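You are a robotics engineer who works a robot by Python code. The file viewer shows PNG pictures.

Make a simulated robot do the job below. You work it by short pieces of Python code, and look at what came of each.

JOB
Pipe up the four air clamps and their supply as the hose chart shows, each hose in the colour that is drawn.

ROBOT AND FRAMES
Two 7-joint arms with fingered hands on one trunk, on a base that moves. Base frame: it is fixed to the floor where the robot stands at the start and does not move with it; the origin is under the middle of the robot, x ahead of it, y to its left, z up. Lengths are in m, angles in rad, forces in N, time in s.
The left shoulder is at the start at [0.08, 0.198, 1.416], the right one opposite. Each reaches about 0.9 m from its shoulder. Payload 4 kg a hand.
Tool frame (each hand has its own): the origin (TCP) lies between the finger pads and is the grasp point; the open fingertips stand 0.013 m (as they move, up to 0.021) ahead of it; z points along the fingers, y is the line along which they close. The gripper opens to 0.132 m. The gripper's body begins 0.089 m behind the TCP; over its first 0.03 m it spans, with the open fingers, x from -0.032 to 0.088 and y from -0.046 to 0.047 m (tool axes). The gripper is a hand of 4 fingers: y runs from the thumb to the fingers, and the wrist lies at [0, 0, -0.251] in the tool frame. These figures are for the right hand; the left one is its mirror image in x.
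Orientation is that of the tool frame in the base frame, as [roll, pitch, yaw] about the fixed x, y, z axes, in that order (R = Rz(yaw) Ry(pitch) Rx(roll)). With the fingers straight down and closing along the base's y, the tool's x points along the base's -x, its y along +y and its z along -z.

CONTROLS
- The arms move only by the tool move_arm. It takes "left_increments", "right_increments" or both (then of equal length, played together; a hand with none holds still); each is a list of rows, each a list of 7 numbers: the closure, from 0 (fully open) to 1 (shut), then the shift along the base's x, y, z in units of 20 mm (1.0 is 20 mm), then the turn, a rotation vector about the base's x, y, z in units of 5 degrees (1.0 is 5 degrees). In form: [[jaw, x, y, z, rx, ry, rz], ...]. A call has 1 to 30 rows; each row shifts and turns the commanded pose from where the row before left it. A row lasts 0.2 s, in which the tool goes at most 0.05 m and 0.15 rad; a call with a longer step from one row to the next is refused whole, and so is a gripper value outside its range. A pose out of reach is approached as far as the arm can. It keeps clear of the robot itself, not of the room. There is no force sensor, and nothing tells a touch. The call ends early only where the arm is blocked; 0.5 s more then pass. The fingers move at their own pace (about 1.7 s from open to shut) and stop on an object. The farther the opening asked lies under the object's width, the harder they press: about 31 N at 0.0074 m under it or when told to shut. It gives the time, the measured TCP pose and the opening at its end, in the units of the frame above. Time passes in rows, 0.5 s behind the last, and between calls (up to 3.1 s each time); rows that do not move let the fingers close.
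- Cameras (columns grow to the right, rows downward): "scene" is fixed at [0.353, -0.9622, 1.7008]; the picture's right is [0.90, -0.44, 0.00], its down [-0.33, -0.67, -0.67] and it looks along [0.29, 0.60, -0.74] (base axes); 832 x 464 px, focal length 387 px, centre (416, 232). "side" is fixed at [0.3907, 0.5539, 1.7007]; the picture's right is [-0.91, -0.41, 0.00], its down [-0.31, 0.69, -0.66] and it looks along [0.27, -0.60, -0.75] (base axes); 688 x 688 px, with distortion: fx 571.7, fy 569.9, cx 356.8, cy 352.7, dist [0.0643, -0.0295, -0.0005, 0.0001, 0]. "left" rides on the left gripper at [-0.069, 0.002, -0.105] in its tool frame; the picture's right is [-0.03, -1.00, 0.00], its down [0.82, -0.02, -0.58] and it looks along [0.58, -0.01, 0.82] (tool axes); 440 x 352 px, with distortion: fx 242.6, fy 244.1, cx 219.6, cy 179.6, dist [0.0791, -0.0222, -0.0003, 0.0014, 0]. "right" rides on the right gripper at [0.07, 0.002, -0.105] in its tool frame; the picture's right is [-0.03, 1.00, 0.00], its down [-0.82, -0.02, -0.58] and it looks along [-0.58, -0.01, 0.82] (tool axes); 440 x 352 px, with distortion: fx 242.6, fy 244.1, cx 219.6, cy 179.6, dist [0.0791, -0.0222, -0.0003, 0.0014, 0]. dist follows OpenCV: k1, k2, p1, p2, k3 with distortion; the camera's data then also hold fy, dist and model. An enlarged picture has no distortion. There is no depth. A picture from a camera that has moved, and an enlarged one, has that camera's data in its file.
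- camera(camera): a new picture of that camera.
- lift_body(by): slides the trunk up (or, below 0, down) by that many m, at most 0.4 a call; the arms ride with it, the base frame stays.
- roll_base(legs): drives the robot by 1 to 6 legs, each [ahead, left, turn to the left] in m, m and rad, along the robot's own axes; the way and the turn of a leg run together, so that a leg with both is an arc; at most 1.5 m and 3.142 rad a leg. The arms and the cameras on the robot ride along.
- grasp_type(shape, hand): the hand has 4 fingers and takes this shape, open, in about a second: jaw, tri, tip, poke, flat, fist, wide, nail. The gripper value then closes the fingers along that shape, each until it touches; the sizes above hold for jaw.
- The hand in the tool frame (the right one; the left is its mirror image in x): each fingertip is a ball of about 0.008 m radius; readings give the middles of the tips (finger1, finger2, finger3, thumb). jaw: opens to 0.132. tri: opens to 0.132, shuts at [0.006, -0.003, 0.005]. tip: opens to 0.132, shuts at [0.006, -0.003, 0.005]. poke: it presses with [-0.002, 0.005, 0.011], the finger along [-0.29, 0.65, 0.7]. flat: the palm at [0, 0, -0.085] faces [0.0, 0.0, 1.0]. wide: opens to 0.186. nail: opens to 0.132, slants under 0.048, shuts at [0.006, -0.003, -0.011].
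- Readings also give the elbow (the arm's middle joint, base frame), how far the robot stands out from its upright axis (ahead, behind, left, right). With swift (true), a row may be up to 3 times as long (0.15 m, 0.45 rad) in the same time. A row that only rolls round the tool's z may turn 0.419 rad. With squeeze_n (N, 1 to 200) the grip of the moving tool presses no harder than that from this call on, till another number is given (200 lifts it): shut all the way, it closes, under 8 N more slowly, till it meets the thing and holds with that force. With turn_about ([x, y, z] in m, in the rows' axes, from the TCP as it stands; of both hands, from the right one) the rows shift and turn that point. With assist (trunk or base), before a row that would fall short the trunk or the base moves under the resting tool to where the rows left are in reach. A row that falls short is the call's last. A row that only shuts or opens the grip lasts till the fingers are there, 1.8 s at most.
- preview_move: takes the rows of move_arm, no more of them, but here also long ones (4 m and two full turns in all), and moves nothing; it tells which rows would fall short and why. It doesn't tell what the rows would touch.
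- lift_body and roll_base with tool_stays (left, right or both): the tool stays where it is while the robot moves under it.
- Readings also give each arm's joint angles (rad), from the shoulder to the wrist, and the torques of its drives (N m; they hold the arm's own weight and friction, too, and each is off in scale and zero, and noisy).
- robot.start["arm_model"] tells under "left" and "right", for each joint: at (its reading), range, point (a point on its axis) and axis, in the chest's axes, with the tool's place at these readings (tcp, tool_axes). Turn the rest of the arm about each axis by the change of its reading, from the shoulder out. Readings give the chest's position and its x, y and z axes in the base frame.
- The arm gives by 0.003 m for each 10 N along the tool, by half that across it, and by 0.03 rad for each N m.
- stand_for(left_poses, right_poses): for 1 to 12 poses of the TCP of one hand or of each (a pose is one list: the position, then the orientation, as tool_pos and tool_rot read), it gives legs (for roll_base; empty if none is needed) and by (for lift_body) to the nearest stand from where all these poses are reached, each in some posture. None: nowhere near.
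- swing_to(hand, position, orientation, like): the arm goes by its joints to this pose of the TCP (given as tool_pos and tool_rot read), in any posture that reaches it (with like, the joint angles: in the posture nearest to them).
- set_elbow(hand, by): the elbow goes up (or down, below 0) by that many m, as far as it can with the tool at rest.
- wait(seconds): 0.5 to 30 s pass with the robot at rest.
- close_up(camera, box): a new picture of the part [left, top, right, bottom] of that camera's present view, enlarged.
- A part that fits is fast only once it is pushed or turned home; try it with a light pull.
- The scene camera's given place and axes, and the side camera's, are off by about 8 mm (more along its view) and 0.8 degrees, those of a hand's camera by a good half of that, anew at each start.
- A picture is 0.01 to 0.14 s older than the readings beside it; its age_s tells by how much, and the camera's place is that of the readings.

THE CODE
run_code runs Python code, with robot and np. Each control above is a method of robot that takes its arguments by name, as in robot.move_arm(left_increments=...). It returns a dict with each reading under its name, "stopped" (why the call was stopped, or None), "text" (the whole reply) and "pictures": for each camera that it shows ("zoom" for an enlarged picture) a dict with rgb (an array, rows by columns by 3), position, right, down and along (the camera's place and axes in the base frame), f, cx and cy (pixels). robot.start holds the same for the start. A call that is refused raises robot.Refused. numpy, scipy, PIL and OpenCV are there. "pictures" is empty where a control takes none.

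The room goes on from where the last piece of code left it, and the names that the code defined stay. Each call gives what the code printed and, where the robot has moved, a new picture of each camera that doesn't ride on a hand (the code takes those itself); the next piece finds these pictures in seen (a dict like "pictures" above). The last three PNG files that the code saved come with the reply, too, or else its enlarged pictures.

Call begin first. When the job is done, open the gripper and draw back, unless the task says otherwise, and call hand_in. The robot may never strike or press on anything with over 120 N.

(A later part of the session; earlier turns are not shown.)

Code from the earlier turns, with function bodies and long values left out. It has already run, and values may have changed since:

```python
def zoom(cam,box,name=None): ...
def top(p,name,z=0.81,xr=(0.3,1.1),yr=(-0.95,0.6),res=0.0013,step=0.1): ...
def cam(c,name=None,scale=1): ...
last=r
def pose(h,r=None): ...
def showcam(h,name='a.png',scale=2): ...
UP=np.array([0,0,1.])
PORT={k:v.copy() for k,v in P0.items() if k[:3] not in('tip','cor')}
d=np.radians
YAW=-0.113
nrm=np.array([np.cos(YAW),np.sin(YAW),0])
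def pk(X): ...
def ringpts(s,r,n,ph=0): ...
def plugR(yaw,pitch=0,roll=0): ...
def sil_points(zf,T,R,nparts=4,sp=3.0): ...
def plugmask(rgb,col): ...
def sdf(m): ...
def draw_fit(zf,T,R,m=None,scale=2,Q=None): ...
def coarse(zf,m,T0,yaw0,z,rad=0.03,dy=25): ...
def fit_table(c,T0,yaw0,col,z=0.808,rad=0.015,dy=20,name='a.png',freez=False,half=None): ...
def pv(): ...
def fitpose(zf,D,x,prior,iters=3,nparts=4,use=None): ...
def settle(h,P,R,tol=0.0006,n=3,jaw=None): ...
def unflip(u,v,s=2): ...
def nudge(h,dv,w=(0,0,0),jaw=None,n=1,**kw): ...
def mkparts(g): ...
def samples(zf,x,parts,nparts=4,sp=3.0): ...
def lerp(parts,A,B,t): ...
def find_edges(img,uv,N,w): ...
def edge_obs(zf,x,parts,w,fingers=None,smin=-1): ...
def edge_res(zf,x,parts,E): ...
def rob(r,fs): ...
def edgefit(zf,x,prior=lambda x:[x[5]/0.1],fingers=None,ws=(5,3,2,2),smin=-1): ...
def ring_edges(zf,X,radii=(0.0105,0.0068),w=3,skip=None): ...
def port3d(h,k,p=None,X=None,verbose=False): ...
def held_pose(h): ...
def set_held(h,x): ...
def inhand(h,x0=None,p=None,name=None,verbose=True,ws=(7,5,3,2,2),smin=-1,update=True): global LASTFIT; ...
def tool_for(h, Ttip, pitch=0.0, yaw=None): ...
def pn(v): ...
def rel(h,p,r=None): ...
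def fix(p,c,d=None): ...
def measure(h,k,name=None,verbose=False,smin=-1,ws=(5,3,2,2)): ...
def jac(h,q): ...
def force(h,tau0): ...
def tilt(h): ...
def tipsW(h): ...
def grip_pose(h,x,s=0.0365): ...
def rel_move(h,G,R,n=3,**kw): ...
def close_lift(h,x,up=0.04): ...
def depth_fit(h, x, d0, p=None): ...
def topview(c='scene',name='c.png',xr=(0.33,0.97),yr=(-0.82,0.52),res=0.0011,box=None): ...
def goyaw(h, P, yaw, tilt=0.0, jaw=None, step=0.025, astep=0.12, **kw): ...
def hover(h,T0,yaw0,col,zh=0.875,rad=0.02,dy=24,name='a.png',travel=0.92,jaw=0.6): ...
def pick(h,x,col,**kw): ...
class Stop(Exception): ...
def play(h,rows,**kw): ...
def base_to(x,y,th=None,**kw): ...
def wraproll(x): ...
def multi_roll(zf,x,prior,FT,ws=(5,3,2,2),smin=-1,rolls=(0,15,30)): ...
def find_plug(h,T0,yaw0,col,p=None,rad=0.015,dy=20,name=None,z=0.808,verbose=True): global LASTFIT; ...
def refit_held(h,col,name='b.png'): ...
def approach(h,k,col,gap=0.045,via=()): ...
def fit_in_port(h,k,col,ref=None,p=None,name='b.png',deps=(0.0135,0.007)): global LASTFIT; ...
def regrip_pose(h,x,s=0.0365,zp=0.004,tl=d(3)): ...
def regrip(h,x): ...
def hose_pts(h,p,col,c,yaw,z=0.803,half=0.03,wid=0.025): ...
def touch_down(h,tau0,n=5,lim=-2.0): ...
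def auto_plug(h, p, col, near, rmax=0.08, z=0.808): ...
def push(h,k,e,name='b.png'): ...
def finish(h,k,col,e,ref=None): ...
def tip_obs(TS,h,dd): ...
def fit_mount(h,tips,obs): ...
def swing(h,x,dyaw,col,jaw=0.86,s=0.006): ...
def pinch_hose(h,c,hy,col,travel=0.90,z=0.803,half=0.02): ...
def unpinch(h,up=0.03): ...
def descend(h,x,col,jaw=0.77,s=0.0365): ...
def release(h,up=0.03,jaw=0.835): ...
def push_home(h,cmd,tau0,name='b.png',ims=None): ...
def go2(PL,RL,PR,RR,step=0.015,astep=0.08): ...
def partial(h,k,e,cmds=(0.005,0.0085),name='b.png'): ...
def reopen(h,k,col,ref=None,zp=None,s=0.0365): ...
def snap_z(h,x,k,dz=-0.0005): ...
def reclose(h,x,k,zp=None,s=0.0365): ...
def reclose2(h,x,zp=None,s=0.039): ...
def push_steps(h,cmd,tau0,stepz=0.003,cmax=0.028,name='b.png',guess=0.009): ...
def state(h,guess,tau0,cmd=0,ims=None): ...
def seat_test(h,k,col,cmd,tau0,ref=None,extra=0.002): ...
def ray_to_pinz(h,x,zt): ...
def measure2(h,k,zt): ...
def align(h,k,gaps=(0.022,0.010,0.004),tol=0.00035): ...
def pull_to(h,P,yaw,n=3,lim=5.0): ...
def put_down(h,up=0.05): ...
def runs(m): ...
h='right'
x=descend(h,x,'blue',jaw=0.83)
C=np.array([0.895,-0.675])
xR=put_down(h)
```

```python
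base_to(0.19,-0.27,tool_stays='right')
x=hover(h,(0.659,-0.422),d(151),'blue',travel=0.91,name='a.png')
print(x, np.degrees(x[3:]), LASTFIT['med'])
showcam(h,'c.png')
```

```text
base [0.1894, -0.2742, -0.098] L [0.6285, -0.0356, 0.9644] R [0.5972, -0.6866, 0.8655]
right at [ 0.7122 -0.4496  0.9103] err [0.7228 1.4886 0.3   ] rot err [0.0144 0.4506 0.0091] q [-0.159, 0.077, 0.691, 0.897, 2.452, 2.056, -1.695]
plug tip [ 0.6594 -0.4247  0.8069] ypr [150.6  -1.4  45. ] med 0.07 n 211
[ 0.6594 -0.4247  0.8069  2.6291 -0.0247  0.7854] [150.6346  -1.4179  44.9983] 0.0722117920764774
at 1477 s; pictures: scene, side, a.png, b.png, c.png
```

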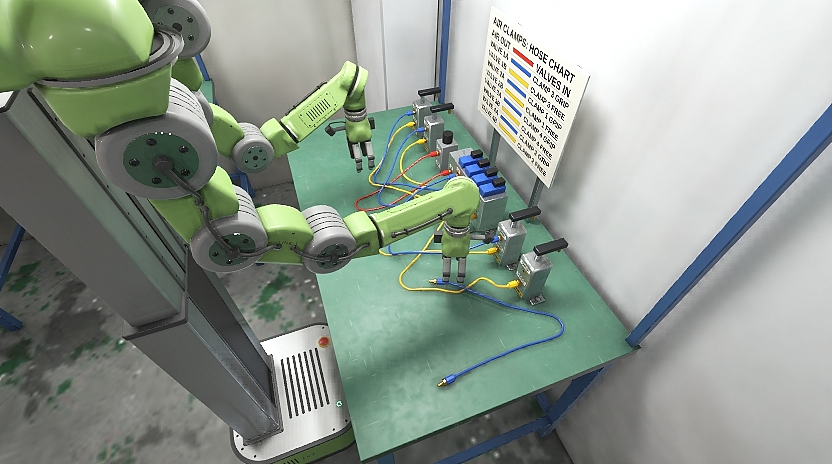

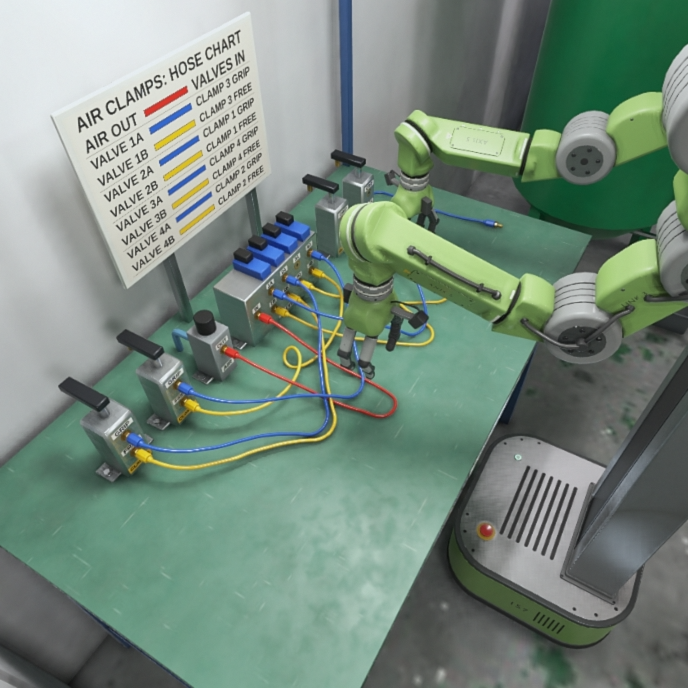

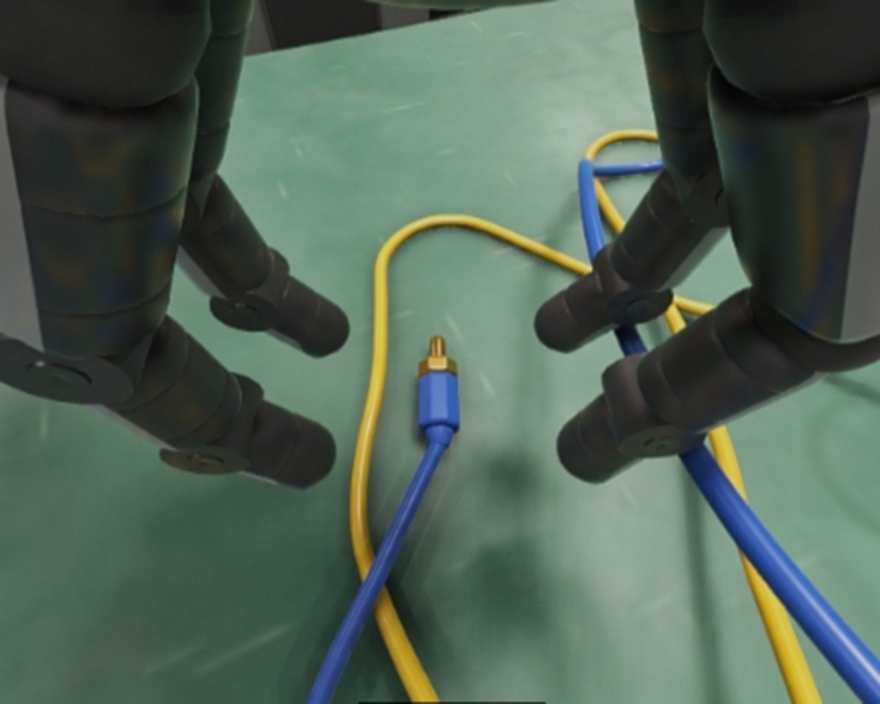

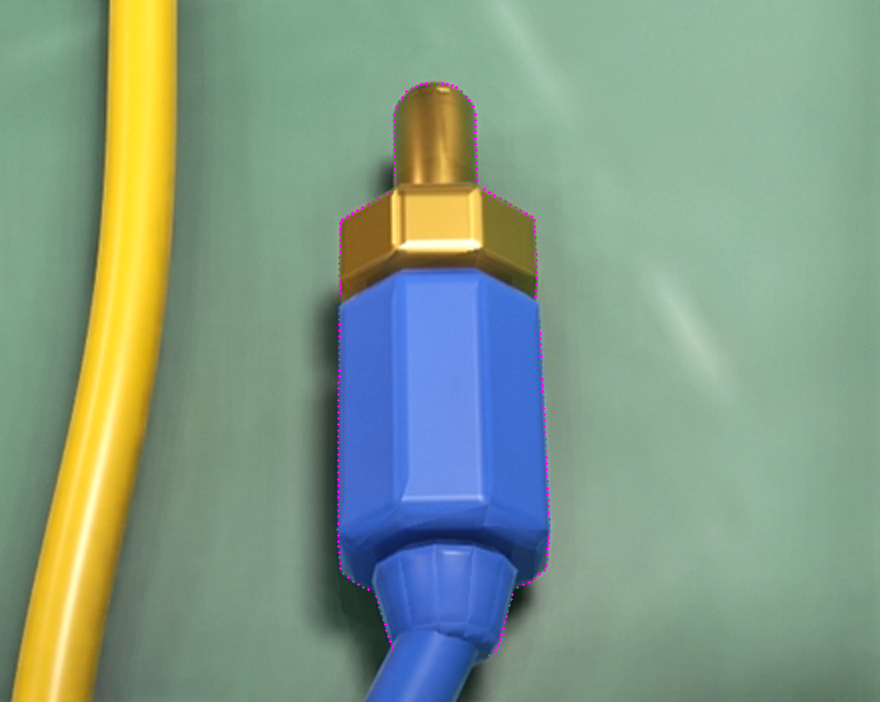

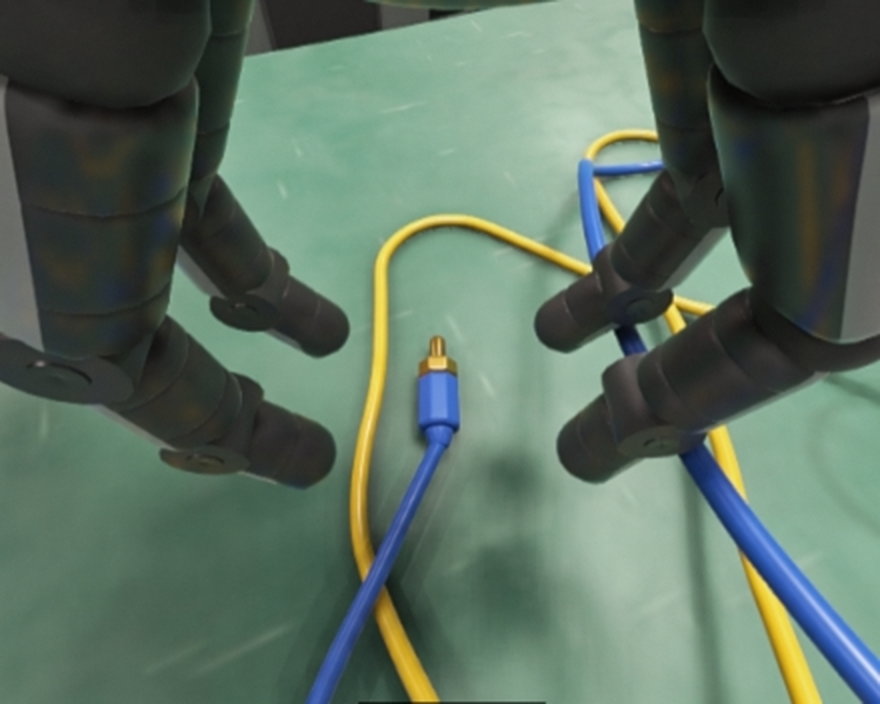

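```python
p=cam(h)
top(fix(p,h),'t.png',0.806,(0.62,0.80),(-0.55,-0.37),0.00025,0.02)
import inspect
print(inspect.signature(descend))
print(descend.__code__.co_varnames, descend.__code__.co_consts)
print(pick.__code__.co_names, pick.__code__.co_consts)
```

```text
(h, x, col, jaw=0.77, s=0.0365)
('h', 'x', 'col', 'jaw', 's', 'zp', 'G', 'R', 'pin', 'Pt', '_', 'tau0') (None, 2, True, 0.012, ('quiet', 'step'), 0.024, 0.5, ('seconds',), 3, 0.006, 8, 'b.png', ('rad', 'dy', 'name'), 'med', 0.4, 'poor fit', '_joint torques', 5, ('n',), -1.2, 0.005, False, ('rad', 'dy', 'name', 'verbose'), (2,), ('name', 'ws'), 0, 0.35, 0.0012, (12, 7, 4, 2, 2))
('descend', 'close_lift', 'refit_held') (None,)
at 1477 s; pictures: t.png
```

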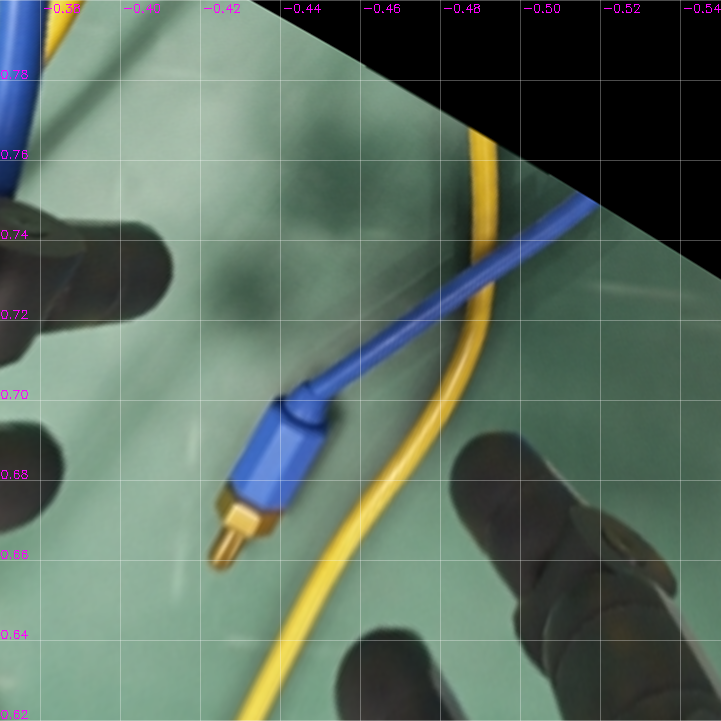

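```python
r=descend(h,x,'blue',jaw=0.84)
if r is not None: x=r
print(x)
showcam(h,'c.png')
```

```text
plug tip [ 0.6601 -0.4236  0.8075] ypr [150.7  -1.    0.3] med 0.10 n 197
touch [-0.4  1.  -4.3] [ 0.7062 -0.4512  0.815 ]
plug ypr [151.2  -0.8   0.4] in tool tip [-55.5   0.1   8. ] pinch s 37.5 y -0.3 z 7.5 relpitch -0.6 med 0.10 n 205
[ 0.6578 -0.424   0.8069  2.6394 -0.0142  0.0068]
at 1483 s; pictures: scene, side, b.png, c.png
```

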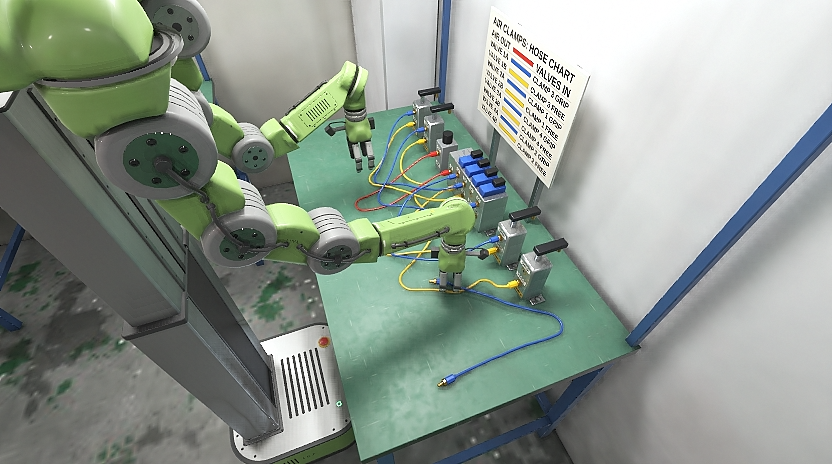

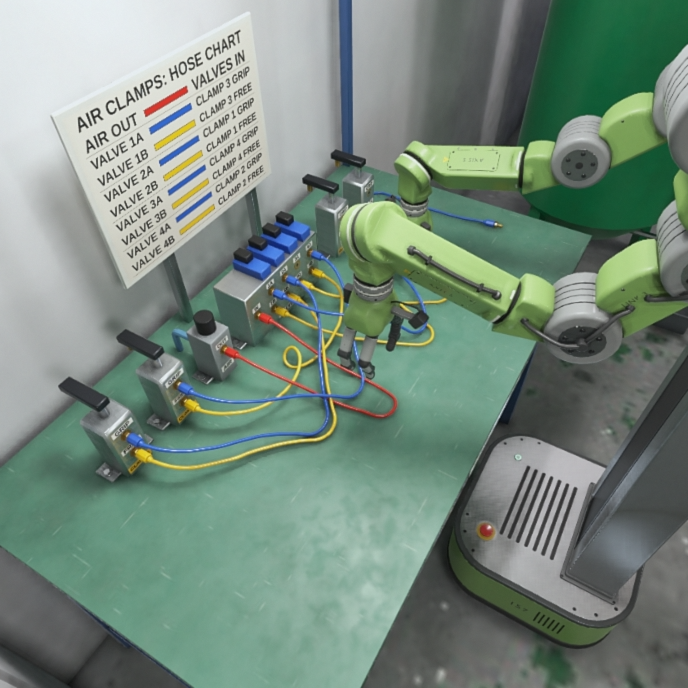

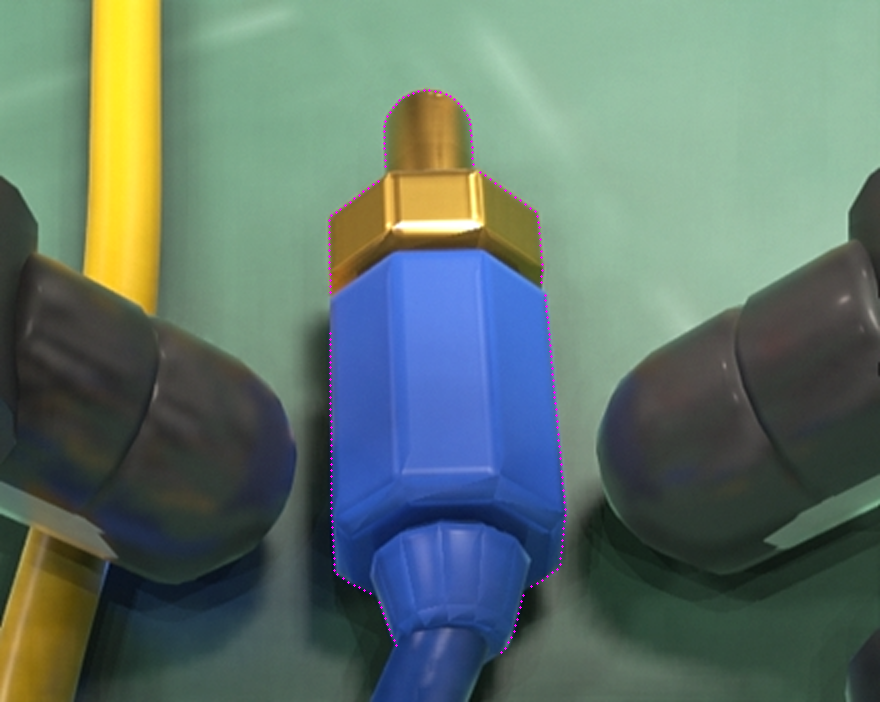

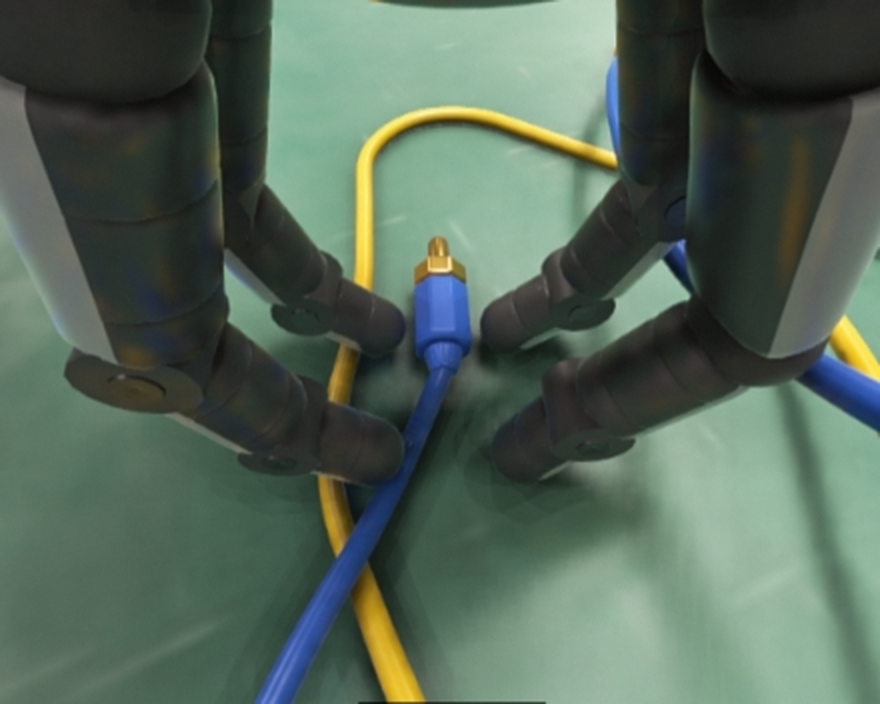

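```python
close_lift(h,x)
refit_held(h,'blue')
showcam(h,'c.png')
```

```text
tips [[0.0178, 0.0046, 0.0019], [-0.0177, 0.0104, 0.0036], [-0.0182, -0.0128, 0.0045], [0.0189, -0.0071, 0.0017]]
plug ypr [154.8   1.9   0.6] in tool tip [-57.3   1.5   5.6] pinch s 39.4 y -1.4 z 6.8 relpitch 1.8 med 0.19 n 137
at 1488 s; pictures: scene, side, b.png, c.png
```

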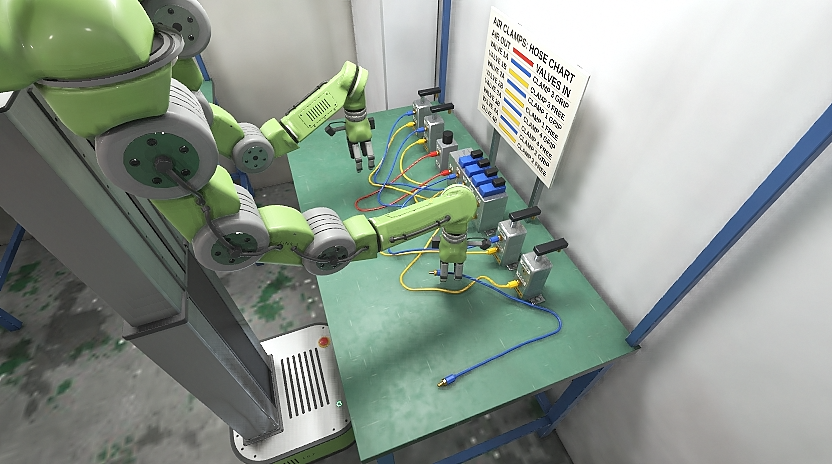

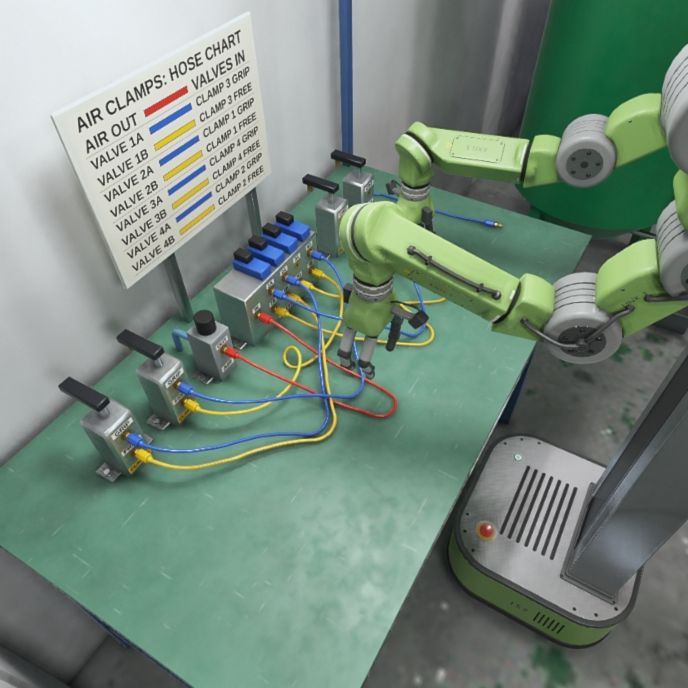

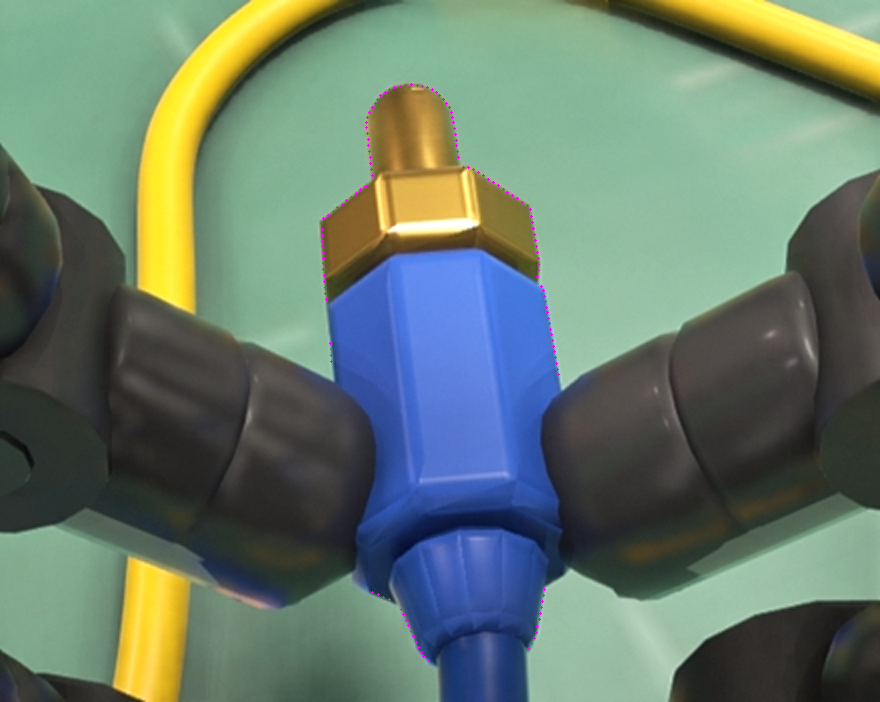

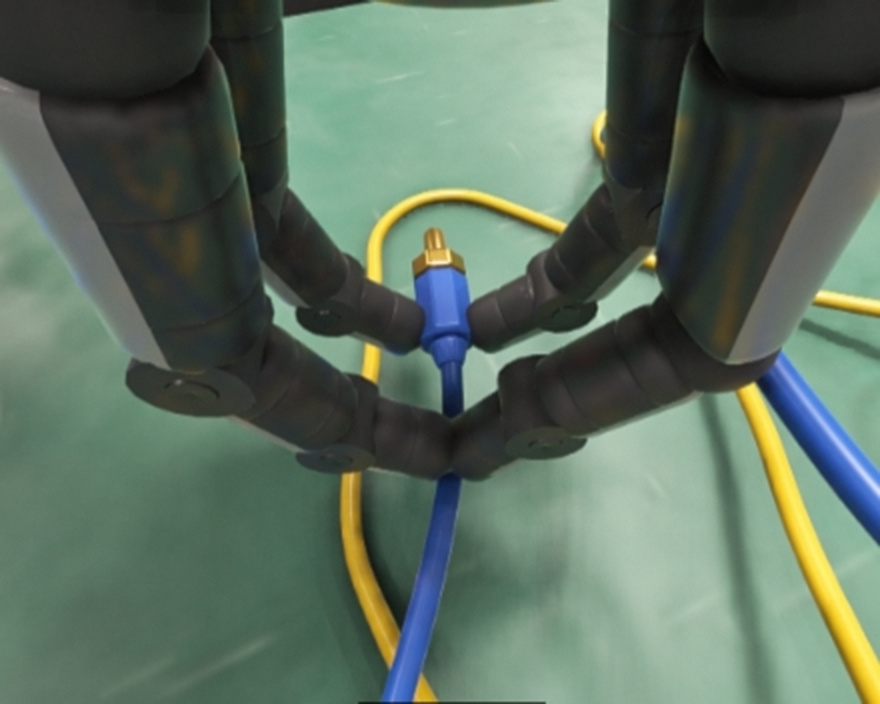

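```python
goyaw('left',np.array([0.56,0.20,0.965]),d(30))
goyaw(h,np.array([0.69,-0.45,0.895]),d(151),step=0.015)
base_to(0.10,-0.25,tool_stays='right')
TAU=[np.array(last[h+'_joint torques'])]
pull_to(h,np.array([0.60,-0.42,0.90]),d(148),n=3)
pull_to(h,np.array([0.53,-0.36,0.90]),d(140),n=3)
topview('scene','t.png',(0.40,1.0),(-0.80,-0.2),0.001,(350,215,600,430))
```

```text
left at [0.5598 0.199  0.9669] err [-0.2 -1.   1.9] rot err [ 0.0008  0.0666 -0.0916] q [0.913, -0.106, 0.623, 1.443, 2.112, 2.56, 0.246]
right at [ 0.6904 -0.4502  0.8955] err [ 0.4 -0.2  0.5] rot err [ 0.0297 -0.0165  0.0083] q [-0.162, -0.009, 0.693, 0.97, 2.464, 2.028, -1.677]
base [0.1, -0.2518, -0.096] L [0.4696, 0.2229, 0.9667] R [0.6905, -0.4508, 0.8958]
[ 0.661 -0.441  0.9  ] F [-0.4  0.2 -0.7]
[ 0.63  -0.431  0.898] F [-0.5  0.4 -1.7]
[ 0.6   -0.419  0.901] F [-1.5 -0.  -1.3]
[ 0.576 -0.4    0.9  ] F [-1.7 -0.4 -1.8]
[ 0.554 -0.378  0.9  ] F [-2.1 -0.3 -1.8]
[ 0.53  -0.361  0.901] F [-1.6 -0.3 -3.1]
at 1503 s; pictures: scene, side, t.png
```

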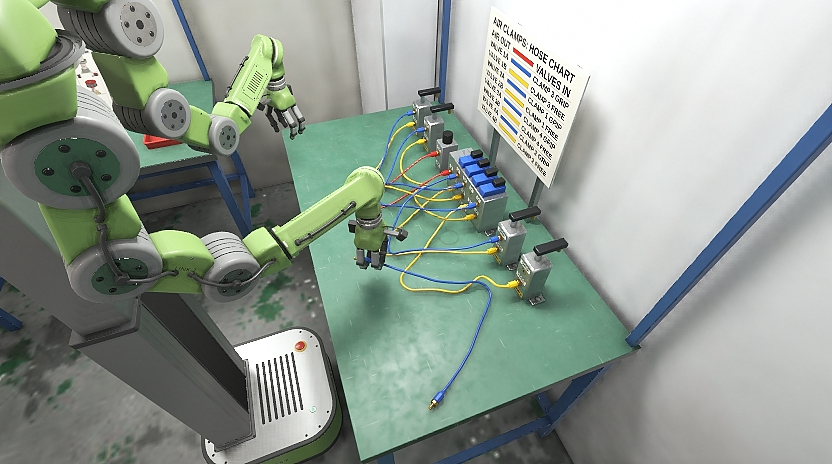

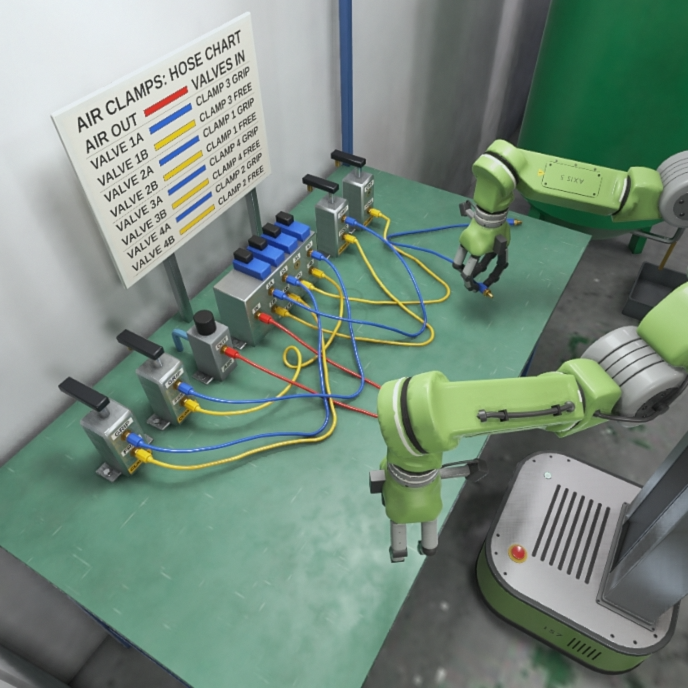

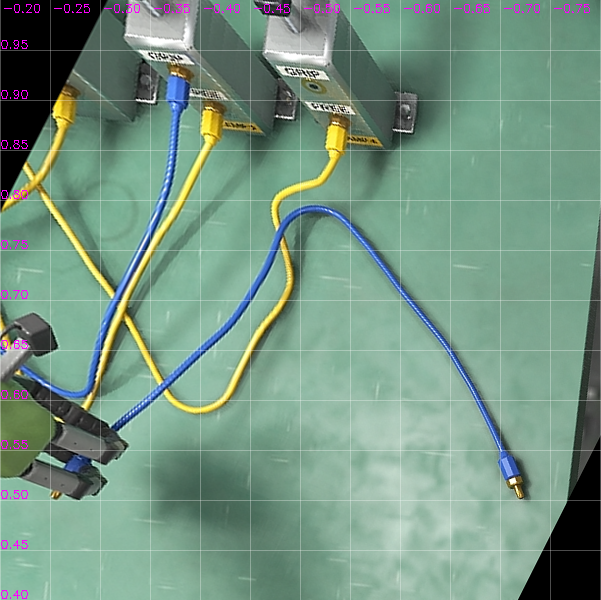

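```python
TAU=[np.array(last[h+'_joint torques'])]
pull_to(h,np.array([0.515,-0.26,0.90]),d(130),n=3)
pull_to(h,np.array([0.50,-0.16,0.90]),d(118),n=3)
topview('scene','t.png',(0.36,1.0),(-0.80,-0.1),0.001,(330,180,600,430))
```

```text
[ 0.526 -0.328  0.9  ] F [-0.6 -0.7  0.7]
[ 0.518 -0.293  0.899] F [ 0.3 -0.  -0.1]
[ 0.516 -0.26   0.901] F [-0.4 -0.9  1.6]
[ 0.51  -0.226  0.899] F [ 0.4 -0.1  1.5]
[ 0.506 -0.193  0.901] F [ 0.2 -0.2  1.4]
[ 0.499 -0.16   0.901] F [-0.  -0.6  2.5]
at 1511 s; pictures: scene, side, t.png
```

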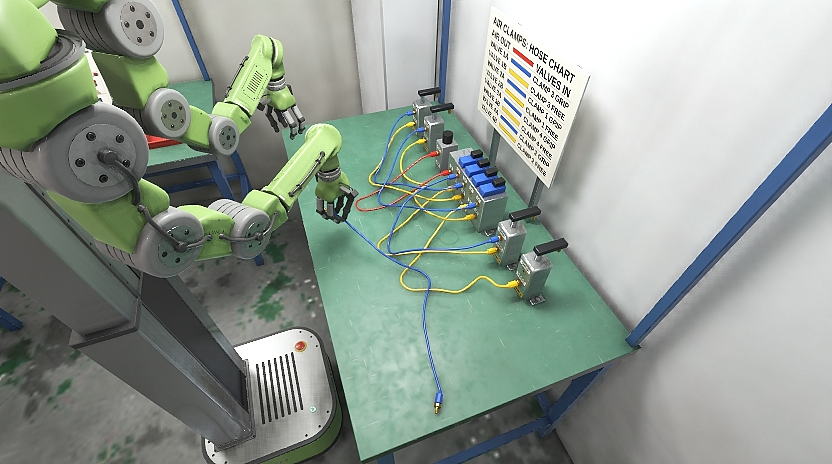

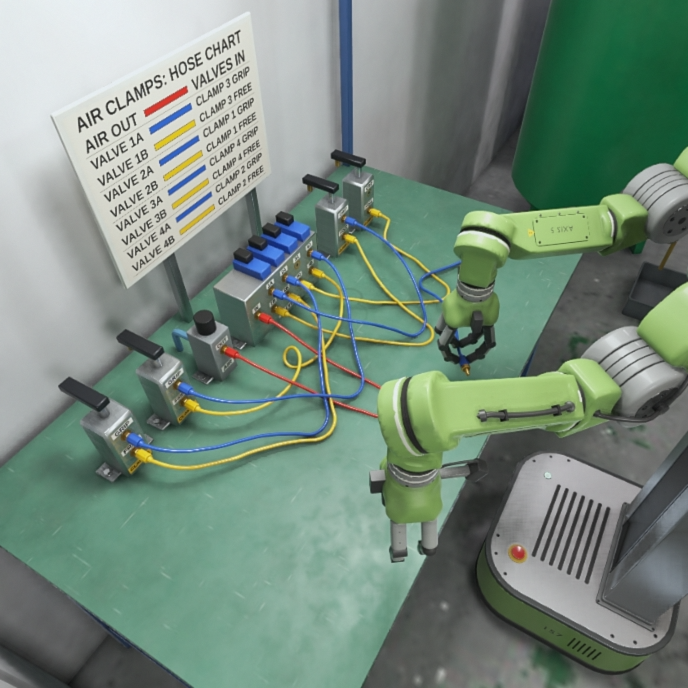

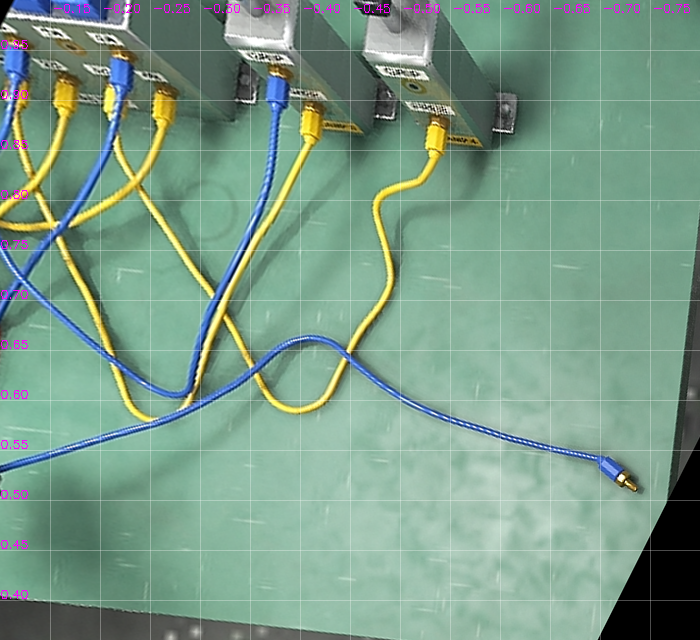

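```python
base_to(0.10,-0.17,tool_stays='right')
TAU=[np.array(last[h+'_joint torques'])]
pull_to(h,np.array([0.495,-0.07,0.88]),d(108),n=3)
pull_to(h,np.array([0.495,0.01,0.86]),d(100),n=3)
topview('scene','t.png',(0.36,1.0),(-0.80,0.1),0.001,(290,150,600,430))
```

```text
base [0.0974, -0.1708, -0.103] L [0.47, 0.3049, 0.9672] R [0.4987, -0.16, 0.9007]
[ 0.498 -0.129  0.895] F [0.3 0.3 0.6]
[ 0.497 -0.101  0.888] F [0.1 0.1 1.2]
[ 0.495 -0.07   0.88 ] F [0.4 0.5 1.7]
[ 0.495 -0.045  0.874] F [0.4 1.1 1.3]
[ 0.495 -0.014  0.866] F [0.3 0.6 2.5]
[0.493 0.01  0.86 ] F [-0.  -0.3  4.2]
at 1521 s; pictures: scene, side, t.png
```

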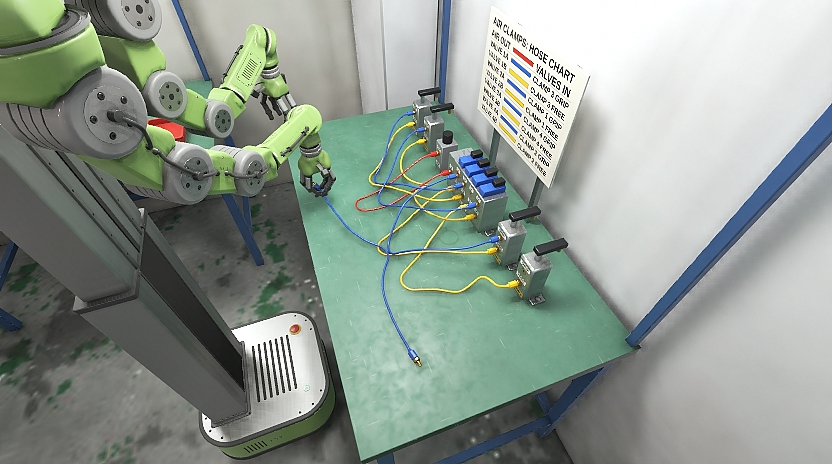

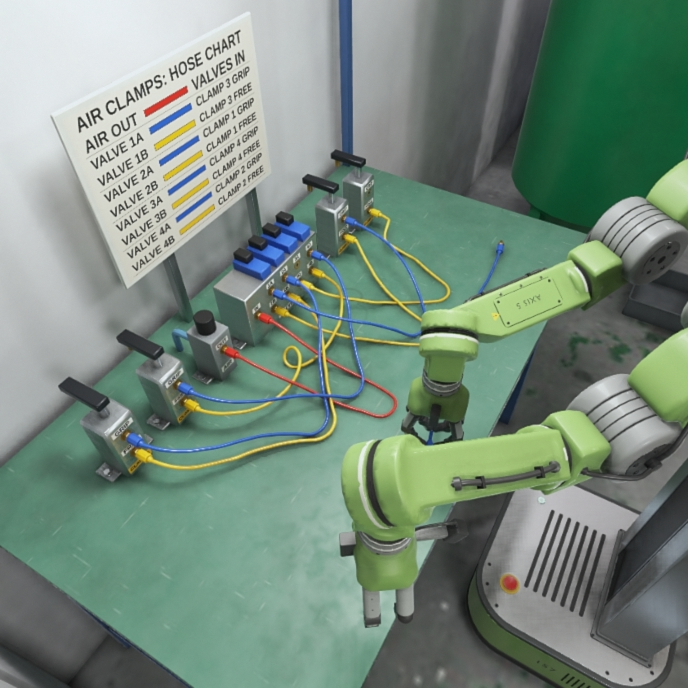

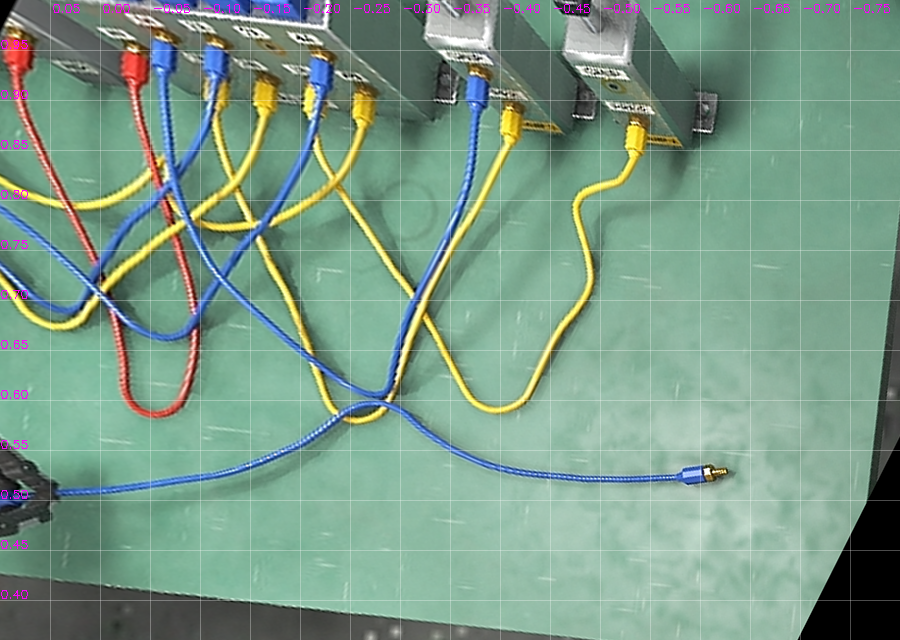

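```python
goyaw(h,np.array([0.495,0.008,0.84]),d(98),step=0.01)
xL=put_down(h)
print(xL,np.degrees(xL[3:]))
goyaw(h,np.array([0.50,0.0,0.93]),d(98),jaw=0.6)
goyaw(h,np.array([0.55,-0.40,0.93]),d(0))
```

```text
right at [0.4959 0.0081 0.8399] err [ 0.9  0.1 -0.1] rot err [ 0.0777 -0.139   0.2388] q [-0.946, 0.476, 0.195, 0.742, 2.627, 1.691, 0.195]
F [-0.2679 -0.4245  0.1336]
[0.4869 0.0651 0.8095 1.7882 0.0329 0.0065] [102.456    1.883    0.3727]
right at [0.5001 0.0017 0.9301] err [0.1 1.7 0.1] rot err [-0.1089 -0.0491 -0.4486] q [-0.934, 0.314, 0.464, 0.922, 2.424, 2.096, -0.01]
right at [ 0.5486 -0.4012  0.9291] err [-1.4 -1.2 -0.9] rot err [0.4918 0.1735 0.377 ] q [-0.021, -0.134, 0.597, 1.388, 2.271, 2.354, 0.613]
at 1534 s; pictures: scene, side
```

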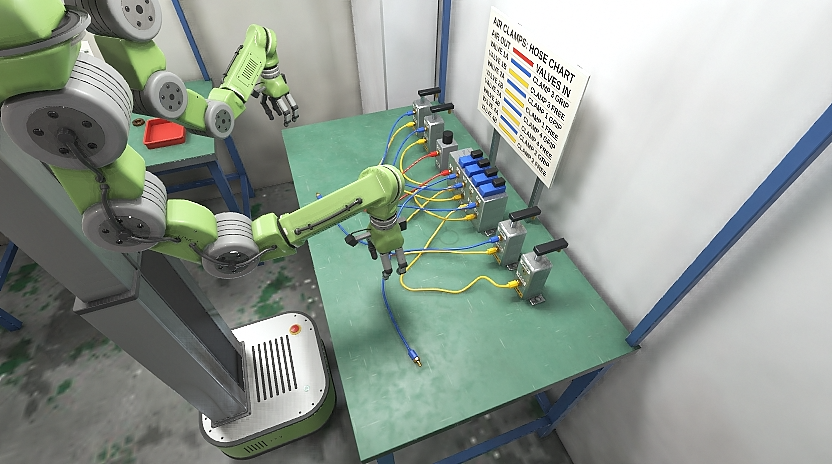

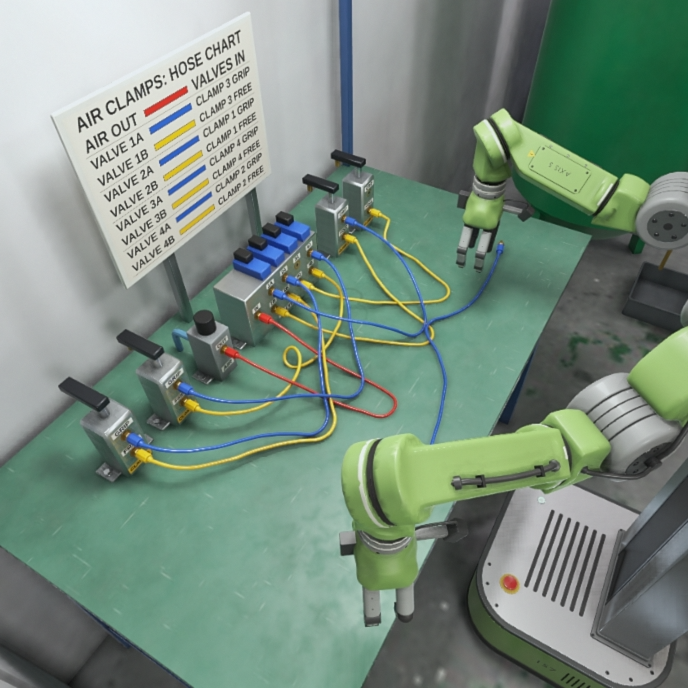

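```python
base_to(0.24,-0.28)
k='C4F'
P=PORT[k]-0.09*nrm+0.055*UP
print(P)
goyaw('right',np.array([P[0]-0.03,P[1]-0.02,0.95]),YAW,jaw=0.6)
goyaw('right',P,YAW,step=0.012)
print(fit_in_port('right',k,'yellow',None,name='b.png'))
showcam('right','c.png')
zoom('scene',(440,250,560,320),'z.png')
```

```text
base [0.2455, -0.2764, -0.099] L [0.6168, 0.1944, 0.9672] R [0.6939, -0.5104, 0.9298]
[ 0.7661 -0.5505  0.9033]
right at [ 0.7347 -0.5703  0.9527] err [-1.3742  0.2492  2.7   ] rot err [ 0.1853 -0.1939  0.0809] q [0.106, 0.04, 0.583, 1.244, 2.255, 2.372, 0.588]
right at [ 0.7655 -0.5501  0.9033] err [-0.5742  0.4492 -0.0011] rot err [-0.021   0.1177  0.1953] q [0.047, 0.206, 0.386, 1.121, 2.416, 2.115, 0.81]
C4F in port [13.24  0.49  1.61] yaw -2.0 pitch 0.3 roll 1.3 depth 12.97 sc 0.29 med 0.14 n 131
(array([ 0.8687, -0.5617,  0.8499, -0.1479,  0.0058,  0.0221]), np.float64(0.012965738015448185))
at 1539 s; pictures: scene, side, b.png, c.png, z.png
```

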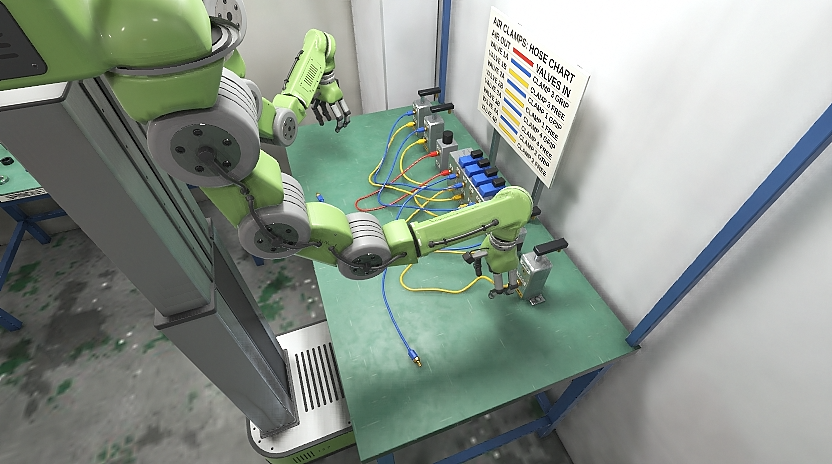

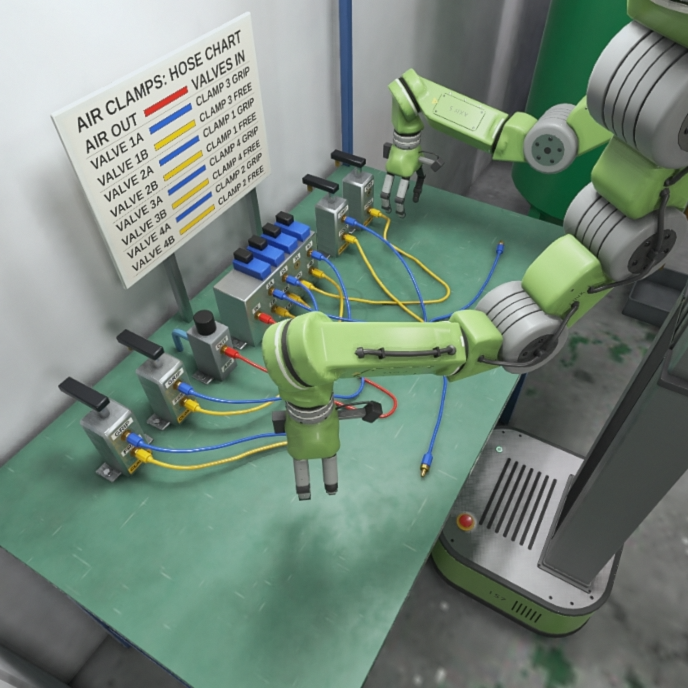

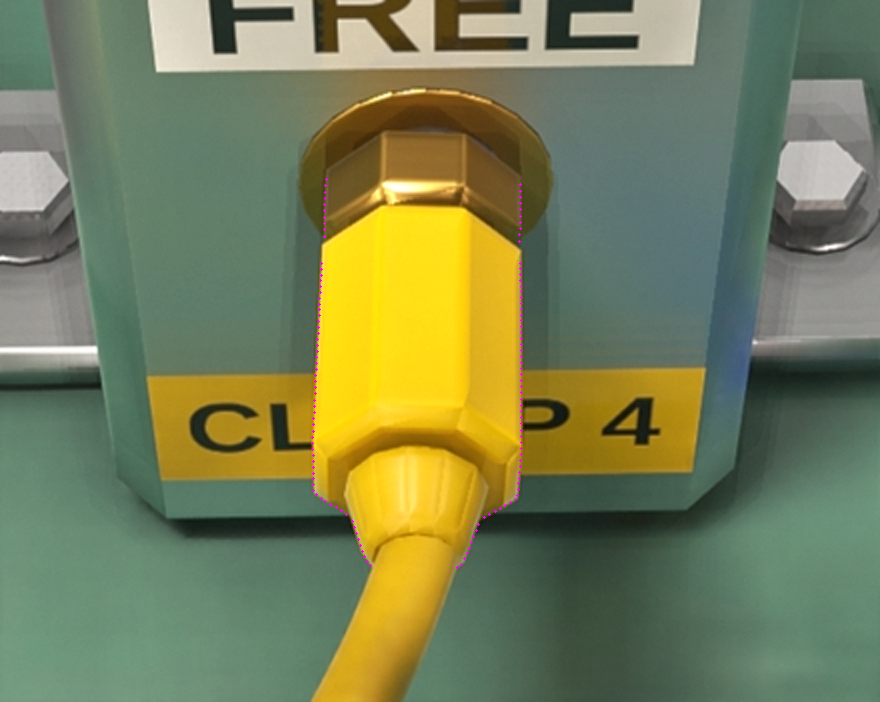

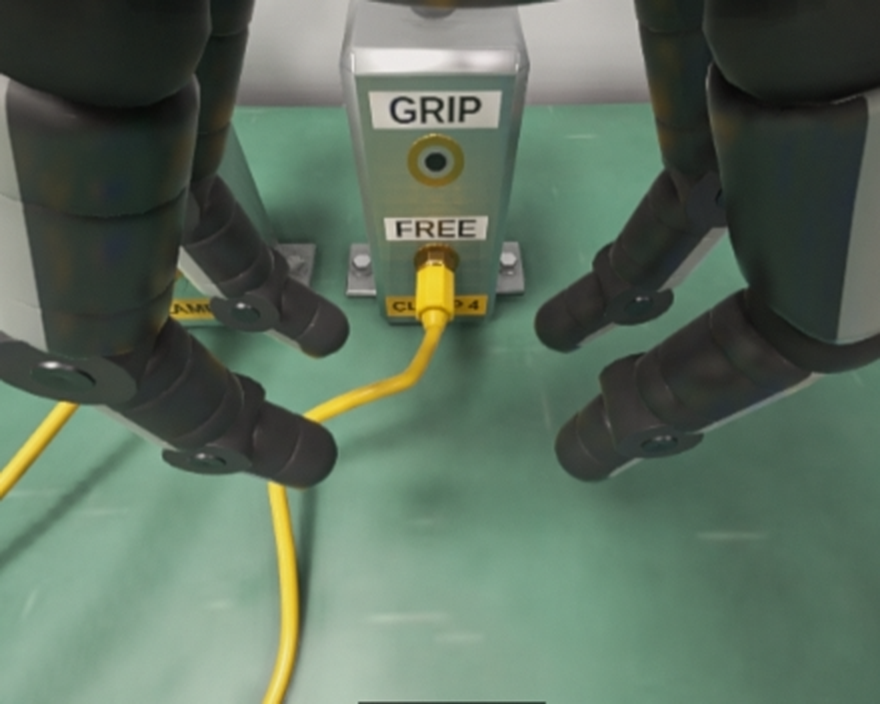

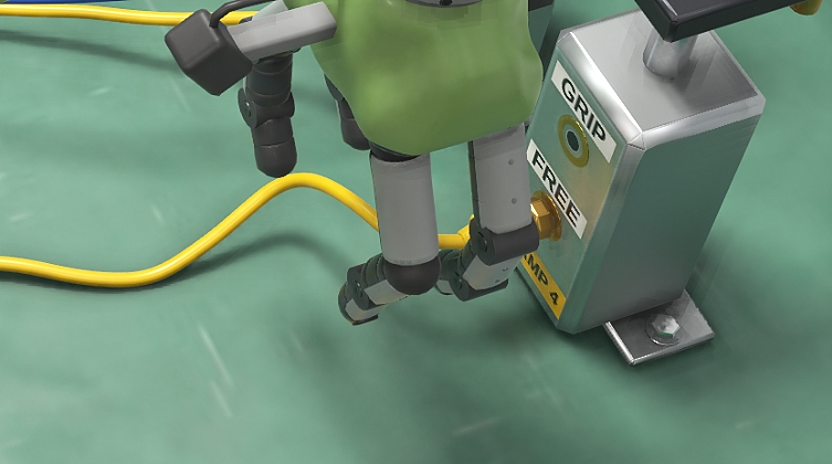

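```python
h='right'
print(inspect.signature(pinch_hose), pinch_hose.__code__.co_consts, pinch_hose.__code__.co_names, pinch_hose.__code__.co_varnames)
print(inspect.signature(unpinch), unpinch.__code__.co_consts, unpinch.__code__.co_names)
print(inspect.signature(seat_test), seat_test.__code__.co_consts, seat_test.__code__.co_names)
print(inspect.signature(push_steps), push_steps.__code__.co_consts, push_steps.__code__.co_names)
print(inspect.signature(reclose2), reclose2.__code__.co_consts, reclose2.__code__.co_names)
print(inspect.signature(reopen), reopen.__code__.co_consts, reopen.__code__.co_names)
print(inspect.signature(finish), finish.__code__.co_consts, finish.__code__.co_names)
goyaw(h,np.array([0.68,-0.50,0.93]),YAW,jaw=0.3)
p=cam(h)
top(fix(p,h),'t.png',0.803,(0.58,0.90),(-0.65,-0.35),0.0004,0.02)
```

```text
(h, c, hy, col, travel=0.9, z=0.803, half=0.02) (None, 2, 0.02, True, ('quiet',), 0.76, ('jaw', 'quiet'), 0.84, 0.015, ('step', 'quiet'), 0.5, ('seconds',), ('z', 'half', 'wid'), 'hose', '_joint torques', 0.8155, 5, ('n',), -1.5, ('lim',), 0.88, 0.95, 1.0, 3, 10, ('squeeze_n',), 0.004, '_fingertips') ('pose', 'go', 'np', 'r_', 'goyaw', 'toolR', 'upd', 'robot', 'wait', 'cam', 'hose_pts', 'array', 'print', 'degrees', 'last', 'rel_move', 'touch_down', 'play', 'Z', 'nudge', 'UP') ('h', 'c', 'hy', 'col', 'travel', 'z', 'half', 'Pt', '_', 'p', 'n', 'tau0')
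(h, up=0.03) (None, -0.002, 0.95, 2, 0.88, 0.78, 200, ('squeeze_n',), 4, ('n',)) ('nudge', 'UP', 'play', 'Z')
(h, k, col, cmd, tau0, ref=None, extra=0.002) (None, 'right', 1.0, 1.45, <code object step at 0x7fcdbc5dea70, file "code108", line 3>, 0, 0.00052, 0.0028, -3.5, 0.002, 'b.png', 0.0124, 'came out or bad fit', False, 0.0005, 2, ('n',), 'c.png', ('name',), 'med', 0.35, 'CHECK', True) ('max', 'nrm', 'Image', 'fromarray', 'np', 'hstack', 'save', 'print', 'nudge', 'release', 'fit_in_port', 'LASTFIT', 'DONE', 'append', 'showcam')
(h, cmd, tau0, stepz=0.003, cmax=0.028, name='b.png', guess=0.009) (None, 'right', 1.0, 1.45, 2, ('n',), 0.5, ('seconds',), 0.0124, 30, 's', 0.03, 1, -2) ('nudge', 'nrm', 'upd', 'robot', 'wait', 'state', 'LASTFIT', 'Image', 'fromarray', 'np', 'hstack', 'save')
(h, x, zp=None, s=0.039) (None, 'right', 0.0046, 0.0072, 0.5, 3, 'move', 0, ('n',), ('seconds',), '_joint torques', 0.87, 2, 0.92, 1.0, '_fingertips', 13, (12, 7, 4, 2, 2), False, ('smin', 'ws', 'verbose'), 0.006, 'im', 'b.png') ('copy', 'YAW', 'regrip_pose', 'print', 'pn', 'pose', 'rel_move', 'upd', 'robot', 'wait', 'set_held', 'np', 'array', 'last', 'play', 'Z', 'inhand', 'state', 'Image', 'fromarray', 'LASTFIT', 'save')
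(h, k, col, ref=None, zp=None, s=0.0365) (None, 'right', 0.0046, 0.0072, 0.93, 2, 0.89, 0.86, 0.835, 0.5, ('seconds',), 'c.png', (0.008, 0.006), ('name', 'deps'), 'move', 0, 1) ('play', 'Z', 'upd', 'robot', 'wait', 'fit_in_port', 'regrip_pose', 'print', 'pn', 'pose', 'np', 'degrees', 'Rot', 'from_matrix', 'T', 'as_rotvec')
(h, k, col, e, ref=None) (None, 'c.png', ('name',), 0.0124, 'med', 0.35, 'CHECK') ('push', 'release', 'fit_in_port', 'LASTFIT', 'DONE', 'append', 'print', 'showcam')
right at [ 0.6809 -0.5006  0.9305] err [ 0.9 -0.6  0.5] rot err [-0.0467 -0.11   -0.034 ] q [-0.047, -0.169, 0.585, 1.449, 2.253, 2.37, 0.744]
at 1541 s; pictures: scene, side, t.png
```

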